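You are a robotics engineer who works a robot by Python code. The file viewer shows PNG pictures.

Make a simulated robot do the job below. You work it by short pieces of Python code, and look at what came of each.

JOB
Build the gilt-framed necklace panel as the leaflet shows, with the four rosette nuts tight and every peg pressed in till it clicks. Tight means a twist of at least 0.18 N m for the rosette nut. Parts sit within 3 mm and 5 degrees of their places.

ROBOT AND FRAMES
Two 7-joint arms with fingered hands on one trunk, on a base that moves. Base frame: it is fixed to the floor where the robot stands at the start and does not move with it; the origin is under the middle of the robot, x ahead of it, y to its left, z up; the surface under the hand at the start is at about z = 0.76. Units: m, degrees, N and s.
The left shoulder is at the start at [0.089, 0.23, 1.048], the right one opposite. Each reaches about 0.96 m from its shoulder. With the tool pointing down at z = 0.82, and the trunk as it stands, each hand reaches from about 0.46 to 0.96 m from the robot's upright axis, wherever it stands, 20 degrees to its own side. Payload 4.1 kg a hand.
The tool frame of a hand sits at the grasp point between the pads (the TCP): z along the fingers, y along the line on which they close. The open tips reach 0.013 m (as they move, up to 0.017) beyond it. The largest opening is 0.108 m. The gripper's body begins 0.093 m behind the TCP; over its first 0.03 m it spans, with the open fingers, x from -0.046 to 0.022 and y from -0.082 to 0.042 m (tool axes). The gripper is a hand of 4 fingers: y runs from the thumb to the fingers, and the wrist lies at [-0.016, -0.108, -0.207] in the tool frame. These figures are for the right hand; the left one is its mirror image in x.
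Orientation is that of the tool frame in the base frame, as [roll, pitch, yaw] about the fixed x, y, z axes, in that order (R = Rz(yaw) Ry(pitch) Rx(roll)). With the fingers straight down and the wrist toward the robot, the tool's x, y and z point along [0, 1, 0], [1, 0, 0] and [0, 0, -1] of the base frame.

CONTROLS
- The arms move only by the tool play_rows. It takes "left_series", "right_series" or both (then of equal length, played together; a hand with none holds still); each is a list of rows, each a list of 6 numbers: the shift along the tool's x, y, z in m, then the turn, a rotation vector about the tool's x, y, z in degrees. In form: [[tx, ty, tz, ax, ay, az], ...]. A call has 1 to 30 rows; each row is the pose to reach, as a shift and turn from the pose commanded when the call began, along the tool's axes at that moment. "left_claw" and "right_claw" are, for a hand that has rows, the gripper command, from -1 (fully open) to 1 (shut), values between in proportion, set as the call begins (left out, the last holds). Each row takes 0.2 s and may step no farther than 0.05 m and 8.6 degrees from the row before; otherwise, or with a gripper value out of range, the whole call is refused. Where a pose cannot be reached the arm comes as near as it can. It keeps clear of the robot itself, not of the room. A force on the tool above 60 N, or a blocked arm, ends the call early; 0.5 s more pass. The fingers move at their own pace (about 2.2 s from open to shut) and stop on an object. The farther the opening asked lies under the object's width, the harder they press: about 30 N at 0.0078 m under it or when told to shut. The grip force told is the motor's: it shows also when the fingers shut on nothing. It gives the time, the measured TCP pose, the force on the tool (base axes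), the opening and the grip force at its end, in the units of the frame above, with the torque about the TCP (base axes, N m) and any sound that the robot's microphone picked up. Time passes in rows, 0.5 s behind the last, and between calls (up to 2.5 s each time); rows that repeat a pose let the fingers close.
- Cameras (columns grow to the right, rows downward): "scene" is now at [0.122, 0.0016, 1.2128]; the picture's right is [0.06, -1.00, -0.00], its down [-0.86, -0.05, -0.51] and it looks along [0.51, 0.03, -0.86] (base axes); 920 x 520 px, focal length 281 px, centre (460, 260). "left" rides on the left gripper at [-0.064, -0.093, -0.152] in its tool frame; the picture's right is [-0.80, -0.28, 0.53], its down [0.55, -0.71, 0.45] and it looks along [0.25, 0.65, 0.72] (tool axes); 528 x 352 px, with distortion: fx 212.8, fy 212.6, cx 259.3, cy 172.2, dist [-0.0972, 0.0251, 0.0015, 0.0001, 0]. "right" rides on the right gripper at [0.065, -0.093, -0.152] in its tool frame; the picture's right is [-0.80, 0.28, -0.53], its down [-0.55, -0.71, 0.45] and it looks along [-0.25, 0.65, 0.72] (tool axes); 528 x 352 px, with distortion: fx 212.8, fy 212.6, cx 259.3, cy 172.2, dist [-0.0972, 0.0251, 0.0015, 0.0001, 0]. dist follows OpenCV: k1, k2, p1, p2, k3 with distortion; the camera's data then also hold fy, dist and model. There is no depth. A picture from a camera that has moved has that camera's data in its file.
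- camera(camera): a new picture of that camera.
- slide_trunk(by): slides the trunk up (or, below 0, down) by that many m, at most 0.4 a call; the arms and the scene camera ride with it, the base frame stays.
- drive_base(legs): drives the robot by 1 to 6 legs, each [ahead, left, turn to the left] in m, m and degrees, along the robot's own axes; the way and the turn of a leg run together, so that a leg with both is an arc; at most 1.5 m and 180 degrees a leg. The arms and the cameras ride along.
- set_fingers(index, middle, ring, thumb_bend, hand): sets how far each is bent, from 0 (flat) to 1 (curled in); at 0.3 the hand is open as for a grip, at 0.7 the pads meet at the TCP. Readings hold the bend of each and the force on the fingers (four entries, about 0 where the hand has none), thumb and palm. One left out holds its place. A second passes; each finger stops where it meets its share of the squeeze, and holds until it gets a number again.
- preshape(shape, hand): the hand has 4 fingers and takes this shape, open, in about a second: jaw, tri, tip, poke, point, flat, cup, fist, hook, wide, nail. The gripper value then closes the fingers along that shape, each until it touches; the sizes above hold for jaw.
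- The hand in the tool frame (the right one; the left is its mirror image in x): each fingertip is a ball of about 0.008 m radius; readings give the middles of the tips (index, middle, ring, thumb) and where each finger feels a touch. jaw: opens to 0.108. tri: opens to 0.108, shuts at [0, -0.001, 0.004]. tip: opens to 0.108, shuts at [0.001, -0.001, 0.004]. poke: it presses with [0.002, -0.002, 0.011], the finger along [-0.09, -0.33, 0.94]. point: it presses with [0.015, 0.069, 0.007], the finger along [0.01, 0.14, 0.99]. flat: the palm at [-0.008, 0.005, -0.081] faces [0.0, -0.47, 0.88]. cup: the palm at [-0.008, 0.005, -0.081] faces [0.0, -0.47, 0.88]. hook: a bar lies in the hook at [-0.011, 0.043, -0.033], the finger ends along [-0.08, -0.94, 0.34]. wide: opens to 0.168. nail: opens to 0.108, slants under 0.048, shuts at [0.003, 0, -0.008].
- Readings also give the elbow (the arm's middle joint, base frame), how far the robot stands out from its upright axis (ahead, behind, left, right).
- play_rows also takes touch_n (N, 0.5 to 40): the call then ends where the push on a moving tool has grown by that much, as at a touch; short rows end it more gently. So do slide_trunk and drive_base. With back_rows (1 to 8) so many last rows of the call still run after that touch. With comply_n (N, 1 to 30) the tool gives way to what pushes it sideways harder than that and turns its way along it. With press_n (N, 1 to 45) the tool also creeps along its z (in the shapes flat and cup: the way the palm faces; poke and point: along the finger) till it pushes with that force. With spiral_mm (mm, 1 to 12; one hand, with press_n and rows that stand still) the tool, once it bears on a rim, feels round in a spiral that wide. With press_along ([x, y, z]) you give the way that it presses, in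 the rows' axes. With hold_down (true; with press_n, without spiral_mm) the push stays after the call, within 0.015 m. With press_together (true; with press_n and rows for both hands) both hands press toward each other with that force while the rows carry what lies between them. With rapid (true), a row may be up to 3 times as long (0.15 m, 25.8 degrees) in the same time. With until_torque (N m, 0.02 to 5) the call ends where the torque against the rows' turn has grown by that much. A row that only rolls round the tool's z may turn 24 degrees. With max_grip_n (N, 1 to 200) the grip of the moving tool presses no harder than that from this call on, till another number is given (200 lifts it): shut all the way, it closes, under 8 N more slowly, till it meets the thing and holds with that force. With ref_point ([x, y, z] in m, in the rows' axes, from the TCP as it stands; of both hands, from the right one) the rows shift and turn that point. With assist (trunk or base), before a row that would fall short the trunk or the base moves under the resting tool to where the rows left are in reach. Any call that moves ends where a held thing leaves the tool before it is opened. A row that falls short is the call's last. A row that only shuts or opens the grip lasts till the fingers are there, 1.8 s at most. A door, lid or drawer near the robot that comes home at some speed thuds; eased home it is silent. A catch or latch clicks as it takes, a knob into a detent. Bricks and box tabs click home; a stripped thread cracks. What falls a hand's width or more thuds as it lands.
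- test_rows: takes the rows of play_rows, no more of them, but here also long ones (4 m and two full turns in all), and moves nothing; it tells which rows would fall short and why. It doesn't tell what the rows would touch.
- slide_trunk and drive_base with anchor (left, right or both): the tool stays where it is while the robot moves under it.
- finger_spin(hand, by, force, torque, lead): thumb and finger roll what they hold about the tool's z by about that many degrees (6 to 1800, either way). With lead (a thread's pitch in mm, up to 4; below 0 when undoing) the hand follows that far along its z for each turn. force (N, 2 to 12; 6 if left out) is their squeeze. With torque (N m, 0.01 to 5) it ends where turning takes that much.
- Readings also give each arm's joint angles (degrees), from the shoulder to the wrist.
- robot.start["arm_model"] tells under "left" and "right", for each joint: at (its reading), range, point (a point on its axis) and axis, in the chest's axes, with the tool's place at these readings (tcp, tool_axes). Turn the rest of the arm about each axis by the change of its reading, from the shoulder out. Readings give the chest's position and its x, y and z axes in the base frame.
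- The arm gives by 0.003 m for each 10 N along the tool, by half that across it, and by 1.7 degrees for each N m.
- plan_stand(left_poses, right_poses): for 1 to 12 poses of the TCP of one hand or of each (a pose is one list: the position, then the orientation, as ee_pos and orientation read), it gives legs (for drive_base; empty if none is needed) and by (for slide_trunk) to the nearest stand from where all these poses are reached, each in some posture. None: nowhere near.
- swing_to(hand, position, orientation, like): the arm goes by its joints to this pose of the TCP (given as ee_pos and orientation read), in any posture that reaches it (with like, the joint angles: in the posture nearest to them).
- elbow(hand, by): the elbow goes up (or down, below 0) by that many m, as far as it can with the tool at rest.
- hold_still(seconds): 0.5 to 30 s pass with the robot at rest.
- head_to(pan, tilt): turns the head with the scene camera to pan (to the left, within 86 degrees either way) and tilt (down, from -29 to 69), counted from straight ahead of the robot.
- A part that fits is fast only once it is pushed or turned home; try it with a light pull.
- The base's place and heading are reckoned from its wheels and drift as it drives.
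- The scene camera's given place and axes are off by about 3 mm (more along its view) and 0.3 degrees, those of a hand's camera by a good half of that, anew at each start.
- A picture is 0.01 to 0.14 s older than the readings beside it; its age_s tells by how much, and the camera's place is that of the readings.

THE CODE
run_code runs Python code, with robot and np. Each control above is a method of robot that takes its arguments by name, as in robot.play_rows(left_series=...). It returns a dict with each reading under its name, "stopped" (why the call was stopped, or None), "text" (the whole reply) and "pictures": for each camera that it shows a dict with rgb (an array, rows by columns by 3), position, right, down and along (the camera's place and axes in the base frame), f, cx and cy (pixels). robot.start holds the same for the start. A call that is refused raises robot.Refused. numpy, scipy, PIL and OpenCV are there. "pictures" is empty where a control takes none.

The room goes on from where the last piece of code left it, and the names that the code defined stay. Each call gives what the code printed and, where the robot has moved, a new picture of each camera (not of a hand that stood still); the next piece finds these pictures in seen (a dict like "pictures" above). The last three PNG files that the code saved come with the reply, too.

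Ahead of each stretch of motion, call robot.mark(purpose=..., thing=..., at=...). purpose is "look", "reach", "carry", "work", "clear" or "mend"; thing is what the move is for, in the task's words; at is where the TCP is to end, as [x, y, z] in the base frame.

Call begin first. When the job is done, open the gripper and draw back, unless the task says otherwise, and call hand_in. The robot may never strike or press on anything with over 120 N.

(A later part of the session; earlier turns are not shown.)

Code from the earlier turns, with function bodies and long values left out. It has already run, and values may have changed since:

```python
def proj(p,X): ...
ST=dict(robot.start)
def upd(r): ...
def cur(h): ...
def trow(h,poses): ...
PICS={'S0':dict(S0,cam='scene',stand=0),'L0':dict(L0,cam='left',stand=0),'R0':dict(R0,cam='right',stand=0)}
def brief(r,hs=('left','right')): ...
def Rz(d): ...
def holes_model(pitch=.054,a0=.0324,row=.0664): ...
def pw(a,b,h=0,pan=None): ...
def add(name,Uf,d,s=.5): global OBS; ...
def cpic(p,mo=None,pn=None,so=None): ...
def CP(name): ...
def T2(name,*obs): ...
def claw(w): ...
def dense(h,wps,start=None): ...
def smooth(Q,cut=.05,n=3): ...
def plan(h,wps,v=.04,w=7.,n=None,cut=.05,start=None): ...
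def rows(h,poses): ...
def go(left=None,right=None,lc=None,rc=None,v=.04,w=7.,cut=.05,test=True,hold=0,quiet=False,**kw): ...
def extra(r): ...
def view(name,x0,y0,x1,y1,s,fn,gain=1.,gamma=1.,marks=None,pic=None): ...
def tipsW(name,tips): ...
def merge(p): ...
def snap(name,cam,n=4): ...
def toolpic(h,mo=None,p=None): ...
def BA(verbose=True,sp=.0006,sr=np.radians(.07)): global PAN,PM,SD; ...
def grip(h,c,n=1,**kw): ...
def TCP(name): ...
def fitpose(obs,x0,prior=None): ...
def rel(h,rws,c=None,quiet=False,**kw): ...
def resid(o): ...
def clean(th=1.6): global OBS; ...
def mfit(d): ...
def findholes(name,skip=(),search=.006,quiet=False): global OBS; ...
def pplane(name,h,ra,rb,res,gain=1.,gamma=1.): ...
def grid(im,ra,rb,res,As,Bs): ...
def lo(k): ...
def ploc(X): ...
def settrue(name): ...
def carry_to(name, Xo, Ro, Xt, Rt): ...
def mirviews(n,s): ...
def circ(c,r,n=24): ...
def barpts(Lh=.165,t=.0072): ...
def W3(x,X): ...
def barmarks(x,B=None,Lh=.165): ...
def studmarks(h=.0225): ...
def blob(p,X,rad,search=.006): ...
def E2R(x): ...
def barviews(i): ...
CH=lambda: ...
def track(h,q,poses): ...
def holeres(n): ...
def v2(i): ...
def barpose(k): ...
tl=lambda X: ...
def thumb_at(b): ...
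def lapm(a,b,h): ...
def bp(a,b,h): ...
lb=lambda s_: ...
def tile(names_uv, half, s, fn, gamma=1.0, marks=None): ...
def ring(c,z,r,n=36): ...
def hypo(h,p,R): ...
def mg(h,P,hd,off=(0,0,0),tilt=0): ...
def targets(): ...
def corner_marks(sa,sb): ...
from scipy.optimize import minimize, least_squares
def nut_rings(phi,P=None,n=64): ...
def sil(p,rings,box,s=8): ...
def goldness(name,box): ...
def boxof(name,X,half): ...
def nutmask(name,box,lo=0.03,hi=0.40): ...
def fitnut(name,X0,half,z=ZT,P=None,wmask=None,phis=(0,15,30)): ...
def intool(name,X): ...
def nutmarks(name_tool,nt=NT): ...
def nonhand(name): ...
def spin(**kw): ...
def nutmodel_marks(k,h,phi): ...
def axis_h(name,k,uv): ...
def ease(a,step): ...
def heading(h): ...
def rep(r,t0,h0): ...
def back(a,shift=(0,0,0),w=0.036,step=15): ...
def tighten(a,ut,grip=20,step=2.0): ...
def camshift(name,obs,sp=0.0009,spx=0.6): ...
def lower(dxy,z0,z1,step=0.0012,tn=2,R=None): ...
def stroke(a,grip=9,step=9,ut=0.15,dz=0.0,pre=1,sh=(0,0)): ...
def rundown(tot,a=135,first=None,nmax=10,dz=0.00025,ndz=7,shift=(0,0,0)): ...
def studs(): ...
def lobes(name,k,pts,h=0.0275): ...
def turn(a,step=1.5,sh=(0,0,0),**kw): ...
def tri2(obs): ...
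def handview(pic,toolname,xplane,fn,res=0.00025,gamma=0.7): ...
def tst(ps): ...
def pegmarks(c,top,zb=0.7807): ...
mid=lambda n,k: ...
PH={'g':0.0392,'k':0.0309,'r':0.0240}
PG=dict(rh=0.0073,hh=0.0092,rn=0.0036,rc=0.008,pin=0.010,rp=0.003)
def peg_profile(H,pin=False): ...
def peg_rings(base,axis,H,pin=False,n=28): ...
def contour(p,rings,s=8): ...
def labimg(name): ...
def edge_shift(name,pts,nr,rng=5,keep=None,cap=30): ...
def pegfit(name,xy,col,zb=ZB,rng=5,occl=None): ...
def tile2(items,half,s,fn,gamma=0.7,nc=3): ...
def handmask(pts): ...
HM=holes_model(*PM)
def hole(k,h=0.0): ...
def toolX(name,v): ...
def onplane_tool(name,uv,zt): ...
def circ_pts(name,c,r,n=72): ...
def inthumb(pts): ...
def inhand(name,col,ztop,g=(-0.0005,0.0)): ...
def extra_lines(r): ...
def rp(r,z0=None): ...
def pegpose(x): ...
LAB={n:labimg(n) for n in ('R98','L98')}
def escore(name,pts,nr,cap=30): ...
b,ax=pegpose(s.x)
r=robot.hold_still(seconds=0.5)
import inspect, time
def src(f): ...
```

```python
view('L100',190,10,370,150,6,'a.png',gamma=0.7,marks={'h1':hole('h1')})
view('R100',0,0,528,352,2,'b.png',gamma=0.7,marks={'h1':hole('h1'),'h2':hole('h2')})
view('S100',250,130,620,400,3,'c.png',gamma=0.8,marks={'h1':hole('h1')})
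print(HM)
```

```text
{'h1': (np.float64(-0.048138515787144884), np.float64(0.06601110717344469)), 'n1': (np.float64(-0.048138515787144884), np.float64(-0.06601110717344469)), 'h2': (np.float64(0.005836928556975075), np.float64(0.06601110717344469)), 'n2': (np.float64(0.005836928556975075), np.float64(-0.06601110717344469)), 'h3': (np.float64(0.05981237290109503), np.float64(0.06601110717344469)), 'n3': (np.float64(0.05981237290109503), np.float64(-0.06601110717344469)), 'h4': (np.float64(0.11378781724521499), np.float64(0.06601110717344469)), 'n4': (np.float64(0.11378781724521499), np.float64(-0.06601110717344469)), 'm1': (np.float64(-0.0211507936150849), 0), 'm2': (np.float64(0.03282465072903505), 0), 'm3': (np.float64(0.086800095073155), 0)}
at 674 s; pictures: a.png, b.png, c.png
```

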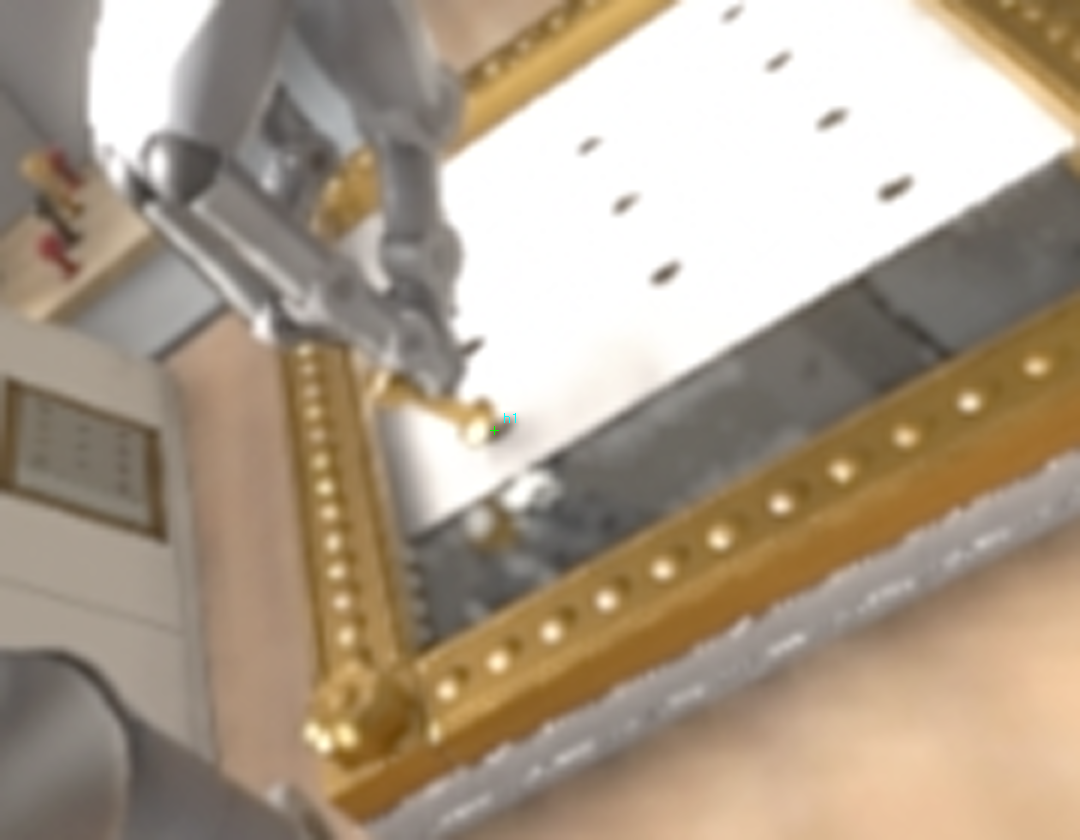

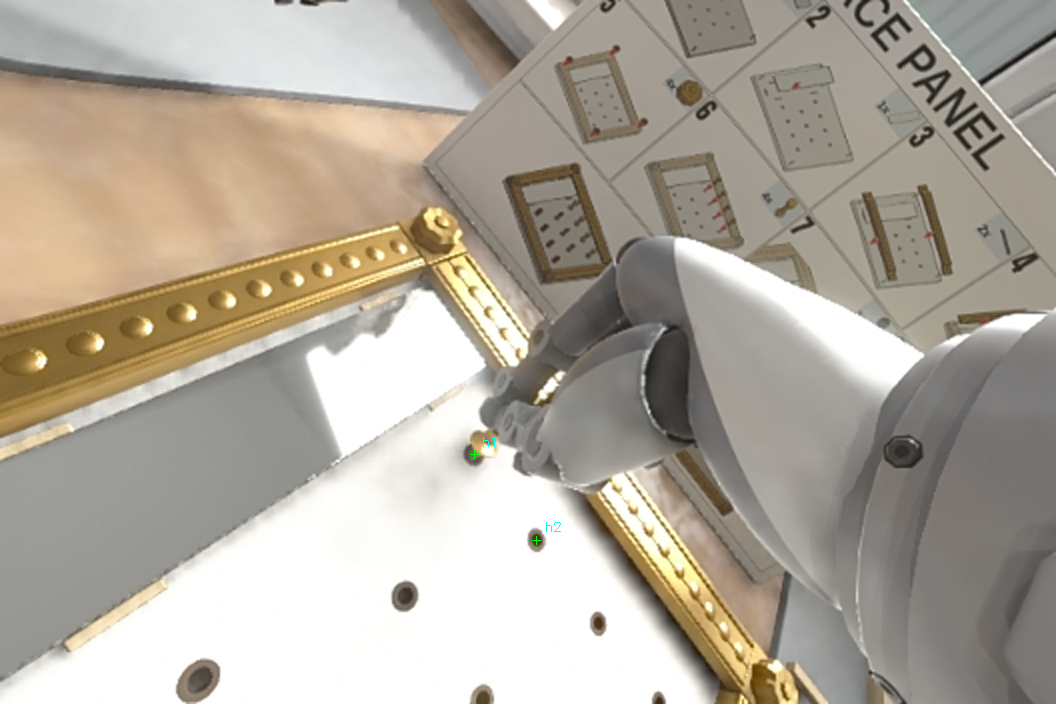

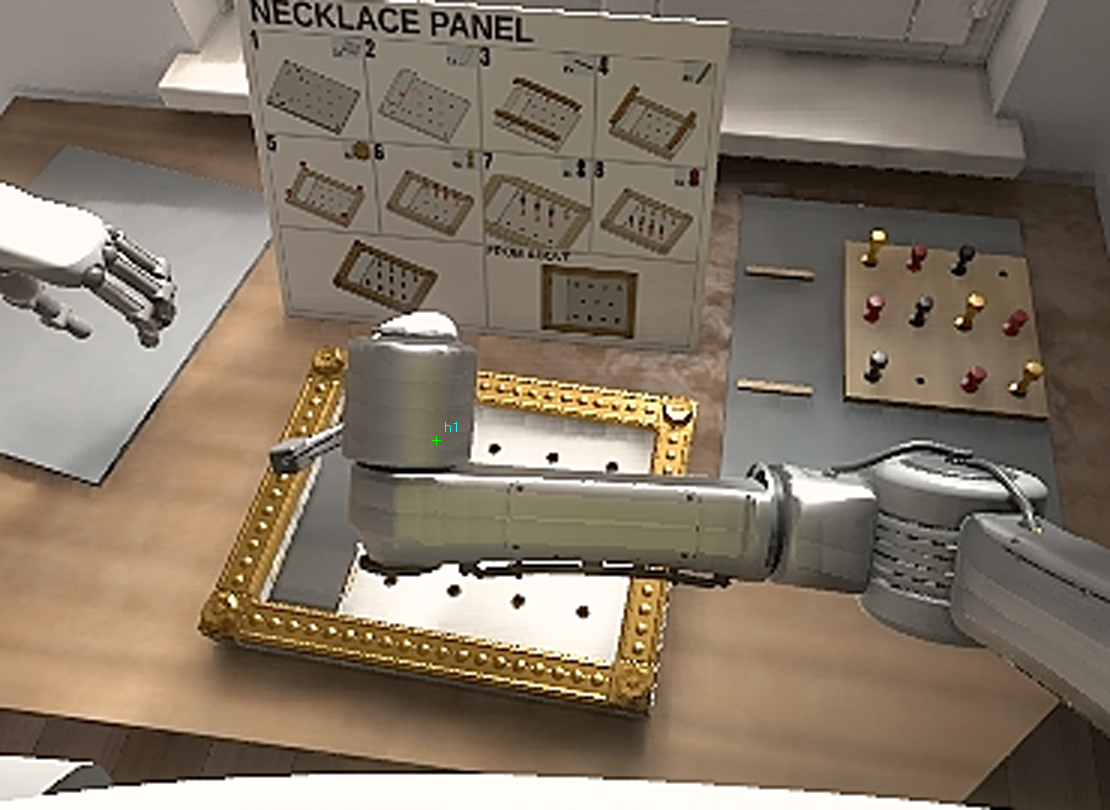

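```python
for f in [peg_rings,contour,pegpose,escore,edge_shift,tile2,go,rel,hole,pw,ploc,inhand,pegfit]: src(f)
print(PG,PH)
view('L100',240,55,290,100,20,'a.png',gamma=0.9)
view('R100',215,185,285,245,14,'b.png',gamma=0.8)
r=robot.camera(camera='left'); print(r['text'][:3000])
```

```text
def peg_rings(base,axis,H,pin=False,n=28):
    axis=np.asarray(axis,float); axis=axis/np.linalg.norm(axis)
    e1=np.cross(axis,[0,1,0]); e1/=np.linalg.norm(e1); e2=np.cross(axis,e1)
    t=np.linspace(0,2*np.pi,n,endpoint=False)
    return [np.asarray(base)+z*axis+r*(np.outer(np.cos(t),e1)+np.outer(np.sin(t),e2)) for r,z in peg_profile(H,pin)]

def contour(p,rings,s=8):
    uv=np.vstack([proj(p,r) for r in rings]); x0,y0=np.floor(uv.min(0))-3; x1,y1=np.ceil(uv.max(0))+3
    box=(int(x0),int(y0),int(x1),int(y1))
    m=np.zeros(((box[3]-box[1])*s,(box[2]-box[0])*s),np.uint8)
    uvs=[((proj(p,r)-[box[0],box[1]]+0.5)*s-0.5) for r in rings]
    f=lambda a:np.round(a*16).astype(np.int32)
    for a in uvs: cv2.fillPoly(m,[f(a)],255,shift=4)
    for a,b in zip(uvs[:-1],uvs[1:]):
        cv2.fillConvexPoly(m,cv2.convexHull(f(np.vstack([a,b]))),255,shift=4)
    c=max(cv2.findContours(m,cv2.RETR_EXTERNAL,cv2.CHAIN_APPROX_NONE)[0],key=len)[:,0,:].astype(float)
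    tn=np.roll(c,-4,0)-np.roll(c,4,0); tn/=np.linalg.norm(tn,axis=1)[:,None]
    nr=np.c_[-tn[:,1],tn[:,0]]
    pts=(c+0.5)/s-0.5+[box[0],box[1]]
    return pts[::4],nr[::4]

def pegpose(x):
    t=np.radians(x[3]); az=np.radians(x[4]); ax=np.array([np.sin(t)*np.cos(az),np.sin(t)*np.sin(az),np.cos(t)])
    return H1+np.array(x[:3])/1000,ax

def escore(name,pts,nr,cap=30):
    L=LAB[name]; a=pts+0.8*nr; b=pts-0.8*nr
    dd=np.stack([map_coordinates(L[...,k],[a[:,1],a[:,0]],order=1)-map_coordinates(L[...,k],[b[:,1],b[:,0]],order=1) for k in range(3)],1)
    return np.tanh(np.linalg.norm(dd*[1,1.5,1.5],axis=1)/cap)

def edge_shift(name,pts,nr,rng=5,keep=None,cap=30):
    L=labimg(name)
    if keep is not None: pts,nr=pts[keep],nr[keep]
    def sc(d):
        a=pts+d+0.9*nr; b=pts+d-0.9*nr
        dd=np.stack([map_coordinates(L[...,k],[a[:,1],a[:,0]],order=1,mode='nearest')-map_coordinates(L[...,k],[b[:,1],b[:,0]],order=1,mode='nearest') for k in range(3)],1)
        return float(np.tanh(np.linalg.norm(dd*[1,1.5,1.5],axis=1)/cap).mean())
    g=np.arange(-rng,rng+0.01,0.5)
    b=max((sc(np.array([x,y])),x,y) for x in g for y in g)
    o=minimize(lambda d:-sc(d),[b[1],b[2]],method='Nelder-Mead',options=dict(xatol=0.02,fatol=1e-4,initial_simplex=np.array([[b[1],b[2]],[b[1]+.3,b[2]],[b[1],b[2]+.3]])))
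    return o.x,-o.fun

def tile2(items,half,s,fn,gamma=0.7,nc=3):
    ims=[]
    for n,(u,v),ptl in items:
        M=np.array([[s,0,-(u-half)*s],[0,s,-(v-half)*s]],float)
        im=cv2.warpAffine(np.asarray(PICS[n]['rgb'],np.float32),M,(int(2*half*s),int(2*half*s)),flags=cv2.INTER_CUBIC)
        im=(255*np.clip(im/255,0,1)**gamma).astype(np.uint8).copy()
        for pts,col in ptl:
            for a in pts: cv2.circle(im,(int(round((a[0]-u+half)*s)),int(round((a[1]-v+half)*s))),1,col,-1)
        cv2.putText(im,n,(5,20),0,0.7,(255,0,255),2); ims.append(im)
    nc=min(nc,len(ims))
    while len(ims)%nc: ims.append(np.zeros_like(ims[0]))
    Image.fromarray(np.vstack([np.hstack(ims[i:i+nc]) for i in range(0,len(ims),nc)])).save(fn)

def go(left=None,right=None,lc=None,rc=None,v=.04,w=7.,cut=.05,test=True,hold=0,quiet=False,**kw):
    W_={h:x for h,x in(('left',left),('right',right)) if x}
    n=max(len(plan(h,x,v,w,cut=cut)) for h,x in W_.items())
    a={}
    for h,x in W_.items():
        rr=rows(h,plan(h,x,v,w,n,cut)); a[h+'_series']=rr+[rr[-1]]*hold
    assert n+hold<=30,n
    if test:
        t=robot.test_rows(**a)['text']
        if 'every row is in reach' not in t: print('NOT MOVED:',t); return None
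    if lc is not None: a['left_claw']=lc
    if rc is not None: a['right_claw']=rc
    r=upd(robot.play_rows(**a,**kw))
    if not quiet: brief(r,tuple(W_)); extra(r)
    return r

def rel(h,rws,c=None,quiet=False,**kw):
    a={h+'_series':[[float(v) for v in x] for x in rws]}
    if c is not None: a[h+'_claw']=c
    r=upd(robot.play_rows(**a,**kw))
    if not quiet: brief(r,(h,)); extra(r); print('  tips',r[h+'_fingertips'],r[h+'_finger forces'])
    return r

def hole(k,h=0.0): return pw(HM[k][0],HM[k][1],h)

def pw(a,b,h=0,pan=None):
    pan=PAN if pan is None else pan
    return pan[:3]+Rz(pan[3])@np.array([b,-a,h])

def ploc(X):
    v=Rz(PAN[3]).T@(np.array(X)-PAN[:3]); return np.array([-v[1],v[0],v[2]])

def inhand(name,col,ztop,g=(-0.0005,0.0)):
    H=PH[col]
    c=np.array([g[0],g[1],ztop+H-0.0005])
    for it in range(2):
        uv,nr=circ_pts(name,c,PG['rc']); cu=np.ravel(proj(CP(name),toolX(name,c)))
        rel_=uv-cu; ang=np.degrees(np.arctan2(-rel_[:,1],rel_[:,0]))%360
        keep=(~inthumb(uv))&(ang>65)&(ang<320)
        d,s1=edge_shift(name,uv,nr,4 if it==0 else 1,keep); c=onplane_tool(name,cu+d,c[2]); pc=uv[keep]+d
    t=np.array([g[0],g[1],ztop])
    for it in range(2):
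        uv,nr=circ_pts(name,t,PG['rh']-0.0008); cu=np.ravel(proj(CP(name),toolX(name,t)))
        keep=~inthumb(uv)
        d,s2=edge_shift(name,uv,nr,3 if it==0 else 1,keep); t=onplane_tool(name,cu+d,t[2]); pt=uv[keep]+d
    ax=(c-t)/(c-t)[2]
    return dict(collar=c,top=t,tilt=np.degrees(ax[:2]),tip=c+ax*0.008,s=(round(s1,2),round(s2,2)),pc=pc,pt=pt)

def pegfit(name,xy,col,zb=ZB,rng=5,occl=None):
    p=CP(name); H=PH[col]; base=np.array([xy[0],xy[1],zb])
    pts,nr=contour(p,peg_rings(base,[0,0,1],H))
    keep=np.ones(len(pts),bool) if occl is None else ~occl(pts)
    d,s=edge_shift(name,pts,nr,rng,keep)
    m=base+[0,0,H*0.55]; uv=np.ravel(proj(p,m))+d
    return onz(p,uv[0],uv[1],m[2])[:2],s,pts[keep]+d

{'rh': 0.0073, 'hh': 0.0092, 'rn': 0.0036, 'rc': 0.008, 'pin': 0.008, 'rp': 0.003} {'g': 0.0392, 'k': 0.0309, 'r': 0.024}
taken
at 674 s; pictures: a.png, b.png
```

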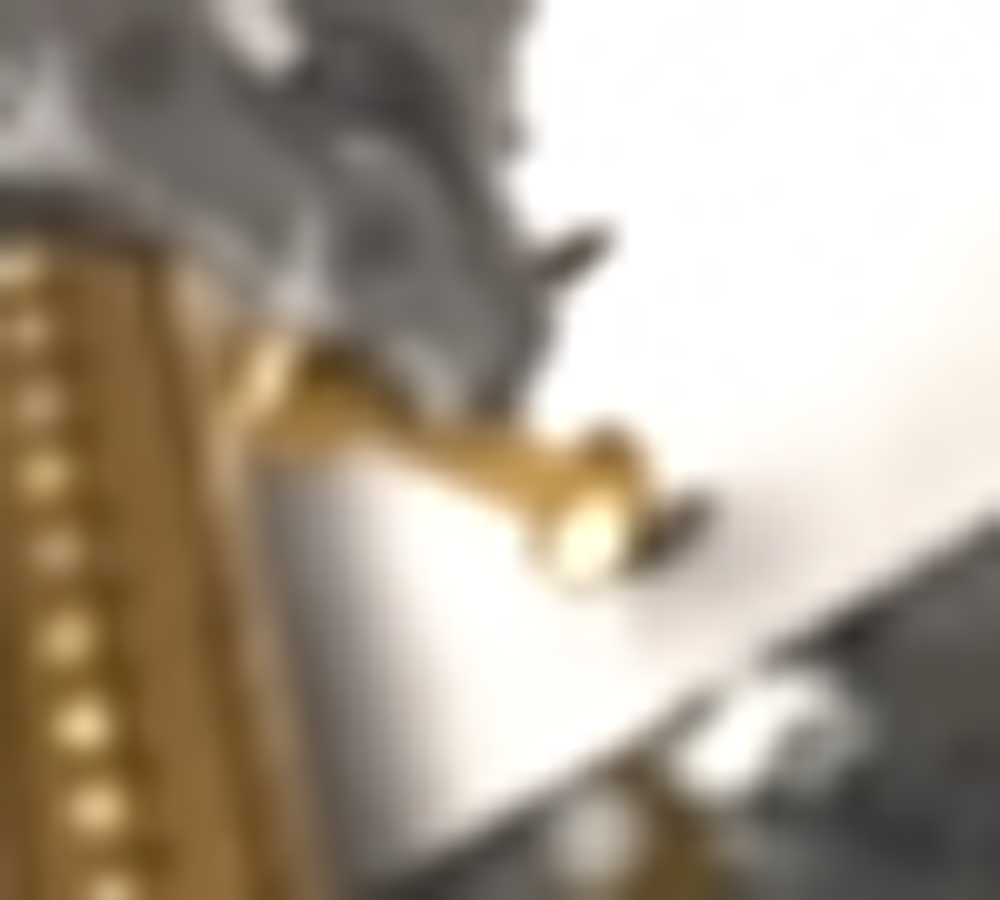

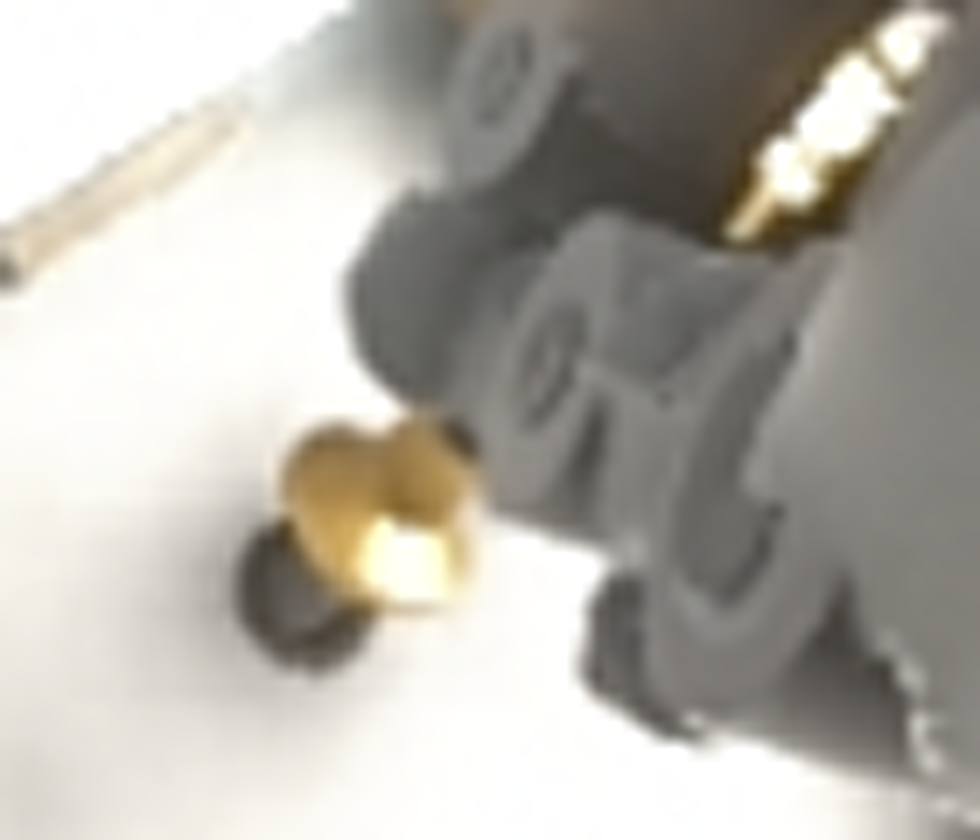

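```python
names=[k for k in PICS if k[0] in 'LR' and k[1:].isdigit() and int(k[1:])>=88]
print(names)
for n in names: print(n, np.round(TCP(n)[0],4) if n[0]=='R' else '')
Ls=[n for n in names if n[0]=='L']
tile2([(n,(266,72),[]) for n in Ls[-9:]],20,9,'a.png',gamma=0.9)
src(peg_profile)
```

```text
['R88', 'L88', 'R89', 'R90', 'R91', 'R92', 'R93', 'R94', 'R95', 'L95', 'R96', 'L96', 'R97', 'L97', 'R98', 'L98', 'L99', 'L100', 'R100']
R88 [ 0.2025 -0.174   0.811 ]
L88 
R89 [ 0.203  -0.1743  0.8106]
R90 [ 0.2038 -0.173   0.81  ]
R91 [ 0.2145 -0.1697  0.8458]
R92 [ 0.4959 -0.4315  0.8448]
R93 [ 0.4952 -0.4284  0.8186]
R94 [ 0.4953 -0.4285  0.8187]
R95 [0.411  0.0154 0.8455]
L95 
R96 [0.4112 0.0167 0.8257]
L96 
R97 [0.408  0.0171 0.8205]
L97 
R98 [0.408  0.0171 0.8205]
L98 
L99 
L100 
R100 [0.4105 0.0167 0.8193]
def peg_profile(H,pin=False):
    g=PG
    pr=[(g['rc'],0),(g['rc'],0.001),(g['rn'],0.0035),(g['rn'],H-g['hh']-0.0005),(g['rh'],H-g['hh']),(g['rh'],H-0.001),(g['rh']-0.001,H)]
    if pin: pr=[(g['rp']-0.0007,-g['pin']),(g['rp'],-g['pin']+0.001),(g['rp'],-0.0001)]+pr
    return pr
at 674 s; pictures: a.png
```

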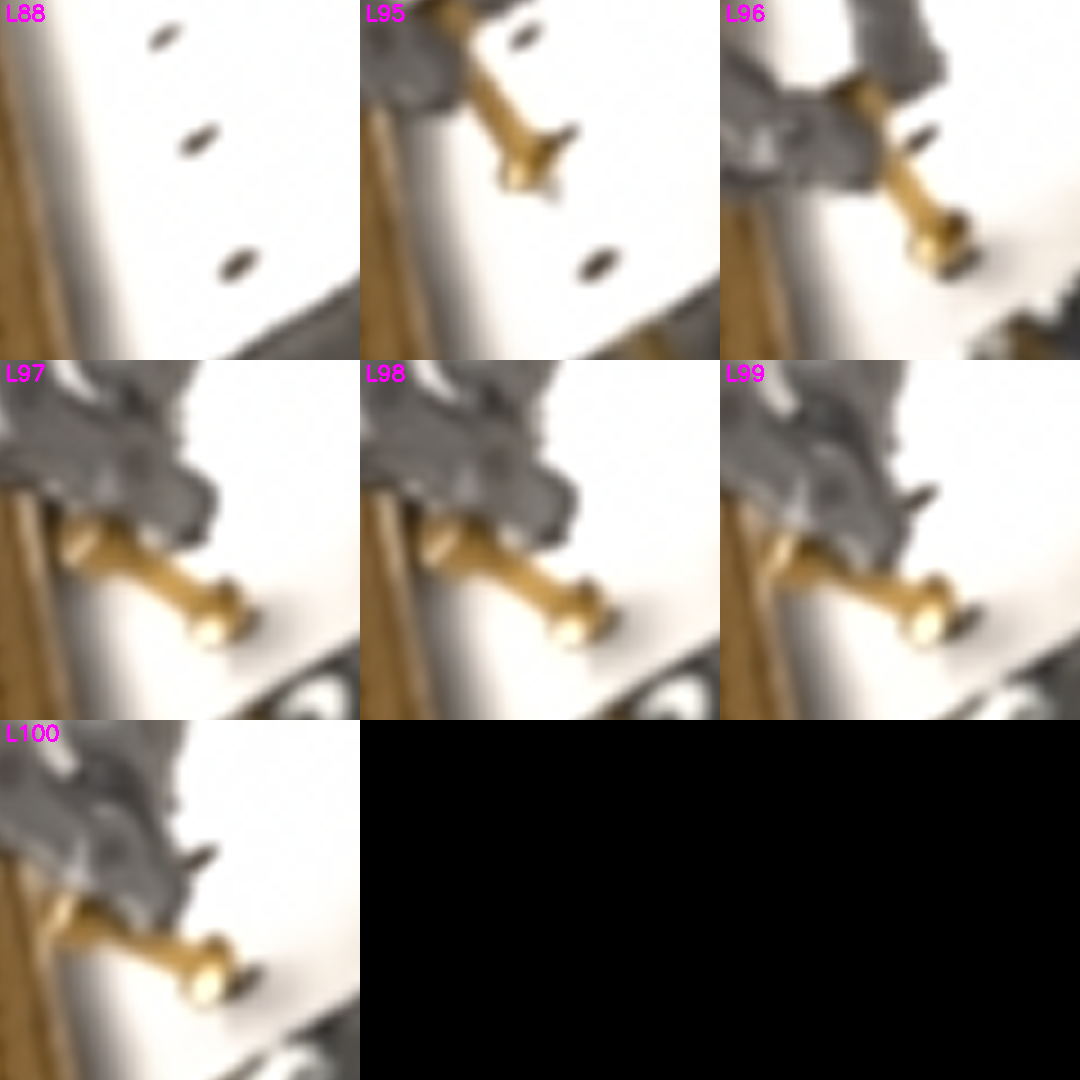

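```python
H1=hole('h1'); print(H1)
for n in ['L100','R100']: LAB[n]=labimg(n)
def pp2(x):
    # collar base offset xyz (mm), tilt, azimuth
    return pegpose(x)
# manual: collar centre & head centre
pL=CP('L100'); pR=CP('R100')
cL=(240+590/20-0.5,55+505/20-0.5); cR=(215+378/14-0.5,185+512/14-0.5)
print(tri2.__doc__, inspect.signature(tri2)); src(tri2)
print(ST['right_fingertips'] if 'right_fingertips' in ST else ST.keys())
```

```text
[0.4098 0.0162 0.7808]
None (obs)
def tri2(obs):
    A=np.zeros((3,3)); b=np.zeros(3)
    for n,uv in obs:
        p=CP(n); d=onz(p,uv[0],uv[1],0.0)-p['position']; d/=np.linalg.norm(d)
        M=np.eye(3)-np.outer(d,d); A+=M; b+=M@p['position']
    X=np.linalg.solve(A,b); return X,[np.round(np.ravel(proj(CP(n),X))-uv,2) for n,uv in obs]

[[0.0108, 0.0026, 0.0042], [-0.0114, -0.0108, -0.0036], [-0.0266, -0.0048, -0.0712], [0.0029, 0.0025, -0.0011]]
at 674 s; pictures: none, as the robot has not moved
```

```python
Xc,rs=tri2([('L100',cL),('R100',cR)]); print((Xc-H1)*1000,rs)
def ringsof(x,col='g',pin=False):
    b,ax=pegpose(x); return peg_rings(b,ax,PH[col],pin)
x0=np.array([*(Xc-H1)*1000,58,5.])
def sc(x):
    s=0
    for n in ['L100','R100']:
        pts,nr=contour(CP(n),ringsof(x))
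        if n=='R100': k=(pts[:,0]<247.5)&(pts[:,1]>214.5)
        else: k=(pts[:,1]>55+430/20-0.5-(pts[:,0]>266)*5)
        if k.sum()<5: return 0
        s+=escore(n,pts[k],nr[k]).mean()
    return -s
best=None
for tl_ in (50,60,70):
  for az_ in (-15,5,25):
    x1=x0.copy(); x1[3:]=tl_,az_
    o=minimize(sc,x1,method='Nelder-Mead',options=dict(initial_simplex=x1+np.vstack([np.zeros(5),np.diag([1,1,1,5,5])]),maxfev=250))
    b,ax=pegpose(o.x); print(np.round(o.x,1),round(o.fun,3),'tip',np.round((b-0.008*ax-H1)*1000,1),'head',np.round(ploc(b+0.0346*ax)*1000,1))
    if best is None or o.fun<best.fun: best=o
tile2([('L100',(262,76),[(contour(pL,ringsof(best.x,pin=True))[0],(0,255,0))]),('R100',(246,214),[(contour(pR,ringsof(best.x,pin=True))[0],(0,255,0))])],20,14,'a.png',gamma=0.9)
p,R=cur('right'); print([np.round(ploc(p+R@np.array(t))*1000,1) for t in ST['right_fingertips']])
```

```text
[3.289  1.8333 7.8336] [array([-0.32, -0.02]), array([-0.54,  0.26])]
[ 4.   1.1  6.3 19.   5.4] -1.518 tip [ 1.4  0.8 -1.3] head [-52.   80.9  39. ]
[ 2.9  1.3  7.5 23.6 20. ] -1.525 tip [-0.1  0.2  0.2] head [-55.9  81.1  39.2]
[ 3.5  1.5  8.5 25.8 40.1] -1.499 tip [ 0.8 -0.8  1.3] head [-60.9  79.7  39.6]
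[ 3.4  1.   7.  21.2 19.7] -1.538 tip [ 0.7 -0.  -0.5] head [-55.   80.5  39.2]
[ 3.9  1.2  9.2 55.1 10. ] -0.982 tip [-2.6  0.1  4.6] head [-57.8  97.   29. ]
[ 5.   1.5  9.3 49.5 26.8] -1.042 tip [-0.4 -1.2  4.1] head [-64.6  92.9  31.8]
[ -0.5   6.8  12.3  78.  -37.3] -1.247 tip [-6.8 11.5 10.6] head [-37.4  93.7  19.5]
[ 0.1  1.2 10.1 83.9  2.3] -0.97 tip [-7.8  0.9  9.3] head [-54.5 100.   13.8]
[ 5.   1.5  9.  71.8 19. ] -0.951 tip [-2.2 -1.   6.5] head [-64.3 100.5  19.8]
[array([-59.7,  63. ,  33.8]), array([-33.8,  60.7,  41.6]), array([-22.7,  72.9, 109.1]), array([-52.5,  66.4,  39.1])]
at 674 s; pictures: a.png
```

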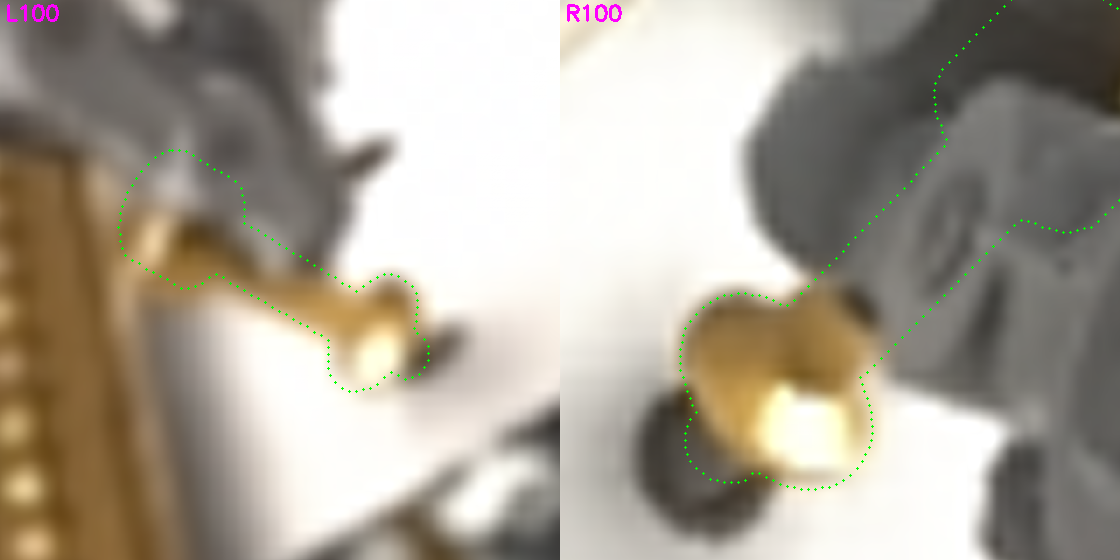

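```python
for k,v in ST.items():
    if k.startswith('right') or k in('time','stopped'): print(k,v)
print(ST.get('text','')[:2500])
for n in ['L97','R97','L98','R98']: LAB[n]=labimg(n)
tile2([('L98',(260,76),[]),('L100',(260,76),[]),('R98',(246,214),[]),('R100',(246,214),[])],22,12,'a.png',gamma=0.8,nc=2)
```

```text
stopped None
right_ee_pos [0.4093, 0.0169, 0.8188]
right_orientation [-180.0, -0.1, 109.8]
right_contact_force [-1.2, 0.3, 0.2]
right_wrist_torque [0.03, -0.01, 0.02]
right_width 0.0
right_finger_force 23.5
right_shape tri
right_bend [0.7, 0.76, 1.0, 0.74]
right_finger forces [0.0, 0.1, 0.0, 0.0, 0.1, 0.1]
right_fingertips [[0.0108, 0.0026, 0.0042], [-0.0114, -0.0108, -0.0036], [-0.0266, -0.0048, -0.0712], [0.0029, 0.0025, -0.0011]]
right_joint angles [39.4, -1.1, -76.6, 94.0, 2.0, -86.8, 71.8]
right_elbow [0.2571, -0.3686, 0.9636]
right joints allow a turn about the tool's z of [20.0, -170.0]
right_mean force [-4.79, 0.42, 1.67]
right_touch [[0.0046, 0.0029, 0.0042], [-0.0065, 0.0043, 0.0049], None, [-0.0018, -0.0084, 0.0031]]
time_s: 673.9
left_ee_pos: [0.468, 0.3002, 0.849]
left_orientation: [-179.8, 0.2, 4.6]
left_contact_force: [-0.5, 0.4, -0.6]
left_mean force: [-0.08, 0.36, -0.31]
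left_wrist_torque: [0.02, 0.0, 0.01]
left_width: 0.0475
left_finger_force: 0.1
left_shape: jaw
left_bend: [0.53, 0.53, 0.53, 0.52]
left_finger forces: [0.1, 0.0, 0.0, 0.0, 0.0, 0.0]
left_fingertips: [[-0.0077, 0.0307, 0.0041], [0.0097, 0.0309, 0.004], [0.0281, 0.0327, 0.0001], [0.0031, -0.0305, 0.0032]]
left_joint angles: [39.1, 78.4, -57.9, 84.7, 125.7, -62.2, -88.2]
left_elbow: [0.1732, 0.3993, 1.2189]
right_ee_pos: [0.4093, 0.0169, 0.8188]
right_orientation: [-180.0, -0.1, 109.8]
right_contact_force: [-1.2, 0.3, 0.2]
right_mean force: [-4.79, 0.42, 1.67]
right_wrist_torque: [0.03, -0.01, 0.02]
right_width: 0.0
right_finger_force: 23.5
right_shape: tri
right_bend: [0.7, 0.76, 1.0, 0.74]
right_finger forces: [0.0, 0.1, 0.0, 0.0, 0.1, 0.1]
right_fingertips: [[0.0108, 0.0026, 0.0042], [-0.0114, -0.0108, -0.0036], [-0.0266, -0.0048, -0.0712], [0.0029, 0.0025, -0.0011]]
right_joint angles: [39.4, -1.1, -76.6, 94.0, 2.0, -86.8, 71.8]
right_elbow: [0.2571, -0.3686, 0.9636]
trunk travel left (down, up): [-0.77, 0.17]
robot x, y, heading: [-0.0594, -0.1907, 0.1]
stands out: [0.58, 0.289, 0.66, 0.306]
chest position: [-0.0535, -0.1884, 1.2622]
chest axes: [[1.0, 0.0023, -0.003], [-0.0023, 1.0, -0.0028], [0.003, 0.0028, 1.0]]
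head pan, tilt: [3.2, 58.9]
at 674 s; pictures: a.png
```

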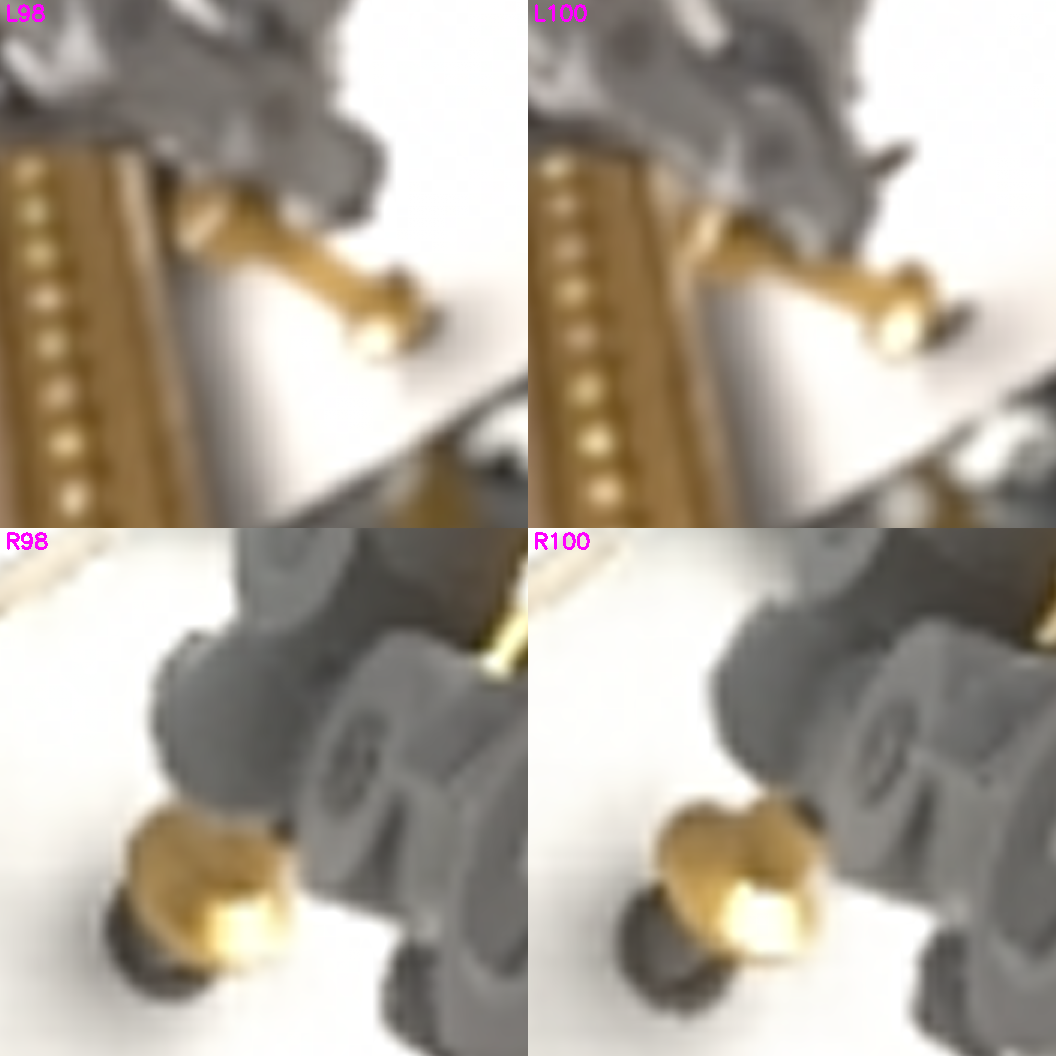

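```python
def sc2(x):
    s=0
    b,ax=pegpose(x)
    pts,nr=contour(pL,ringsof(x))
    # visible in L100: lower side of neck+head, whole collar
    cu=np.ravel(proj(pL,b)); hu=np.ravel(proj(pL,b+0.039*ax)); d=(hu-cu)/np.linalg.norm(hu-cu); nn=np.array([d[1],-d[0]])
    if nn[1]<0: nn=-nn
    k=(((pts-cu)@nn)>0.5)|(((pts-cu)@d)<7)
    s+=escore('L100',pts[k],nr[k]).mean()
    pts,nr=contour(pR,ringsof(x)); k=(pts[:,0]<248.5)&(pts[:,1]>214.5)
    if k.sum()<5: return 0
    s+=escore('R100',pts[k],nr[k]).mean()
    return -s
res=[]
for tl_ in (25,32,40):
  for az_ in (5,25,45):
    x1=np.array([3.4,1.5,7.8,tl_,az_])
    o=minimize(sc2,x1,method='Nelder-Mead',options=dict(initial_simplex=x1+np.vstack([np.zeros(5),np.diag([.7,.7,.7,3,5])]),maxfev=220))
    b,ax=pegpose(o.x); print(np.round(o.x,1),round(o.fun,3),'tip',np.round((b-0.008*ax-H1)*1000,1),'head',np.round(ploc(b+0.0346*ax)*1000,1)); res.append(o)
best=min(res,key=lambda o:o.fun)
tile2([('L100',(262,76),[(contour(pL,ringsof(best.x,pin=True))[0],(0,255,0))]),('R100',(246,214),[(contour(pR,ringsof(best.x,pin=True))[0],(0,255,0))])],20,14,'a.png',gamma=0.9)
```

```text
[ 3.3  1.   6.8 25.3 18.5] -1.449 tip [ 0.1 -0.1 -0.4] head [-55.7  82.6  38.1]
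[ 3.4  1.5  7.8 27.3 25.1] -1.434 tip [ 0.1 -0.   0.7] head [-58.3  82.8  38.5]
[ 4.1  1.2  7.8 25.5 45. ] -1.432 tip [ 1.6 -1.2  0.6] head [-61.5  79.2  39. ]
[ 3.2  0.9  7.  25.1 24.2] -1.449 tip [ 0.1 -0.5 -0.3] head [-56.9  81.8  38.3]
[ 3.5  1.4  8.1 27.1 29. ] -1.425 tip [ 0.3 -0.4  0.9] head [-59.   82.1  38.9]
[ 3.7  1.4  8.3 26.2 47.4] -1.428 tip [ 1.3 -1.2  1.1] head [-62.3  78.6  39.3]
[ 3.3  1.6  7.8 27.8 21.7] -1.432 tip [-0.2  0.2  0.8] head [-57.7  83.4  38.4]
[ 3.1  1.5  8.6 28.  32.5] -1.408 tip [-0.  -0.5  1.5] head [-60.2  81.6  39.1]
[ 4.   1.1  8.1 25.9 50.1] -1.425 tip [ 1.7 -1.6  0.9] head [-62.2  78.2  39.2]
at 674 s; pictures: a.png
```

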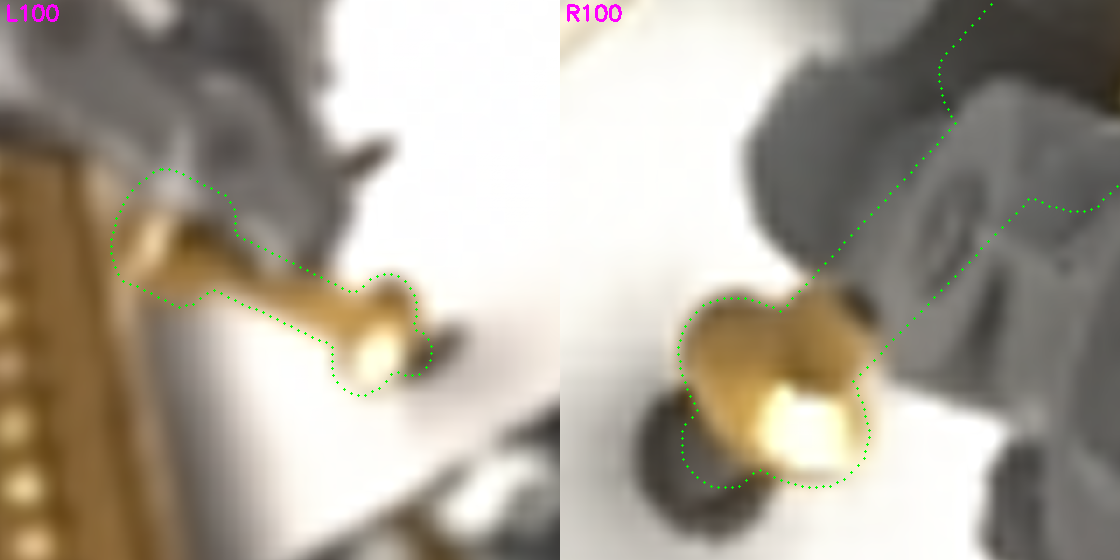

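```python
p,R=cur('right')
robot.mark(purpose='mend',thing='gold peg leaning at its hole',at=[float(v) for v in p+R@np.array([0,-0.004,-0.04])])
r=rel('right',[[0,-0.002,-0.003,0,0,0],[0,-0.004,-0.011,0,0,0],[0,-0.004,-0.025,0,0,0],[0,-0.004,-0.04,0,0,0]])
extra_lines(r)
snap('L101','left'); snap('R101','right')
uR=np.ravel(proj(CP('R101'),H1+[0.008,0.003,0.015]))
tile2([('L101',(262,76),[]),('R101',tuple(uR),[])],30,9,'a.png',gamma=0.9)
```

```text
t=675.3 stopped=None
 right: p=[0.4075, 0.0146, 0.8596] o=[179.9, -0.1, 109.8] F=[1.0, 0.9, -0.6] T=[0.0, 0.02, -0.02] w=0.0 g=23.9 q=[40.6, -1.5, -73.8, 99.1, 3.2, -92.7, 69.9]
  >> right joints allow a turn about the tool's z of: [20.0, -200.0]
  tips [[0.0134, 0.0032, 0.0034], [-0.0109, -0.0099, -0.0027], [-0.0286, -0.0035, -0.0706], [0.004, 0.0066, -0.0027]] [0.0, 0.0, 0.0, 0.0, 0.0, 0.0]
at 675 s; pictures: scene, right, a.png
```

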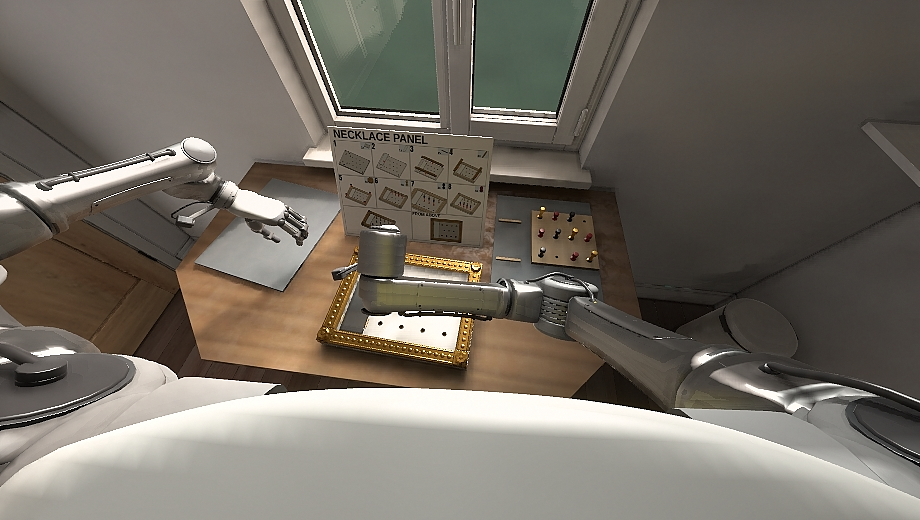

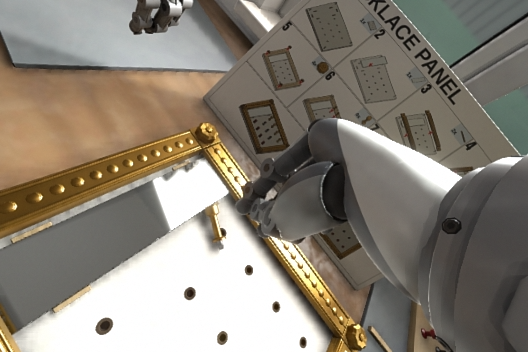

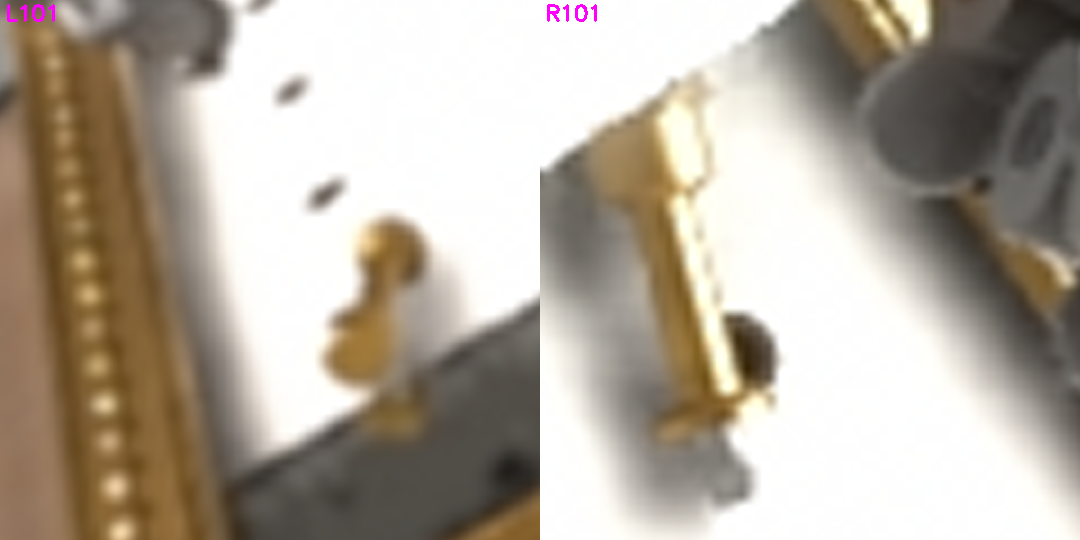

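```python
snap('L102','left',6); snap('R102','right',8)
tile2([('L102',(273,79),[]),('R102',(216,224),[])],30,9,'a.png',gamma=0.9)
view('R102',195,195,240,260,16,'b.png',gamma=1.3)
print(np.abs(PICS['R102']['rgb'][195:260,195:240].astype(float)-PICS['R101']['rgb'][195:260,195:240]).max())
```

```text
16.0
at 675 s; pictures: a.png, b.png
```

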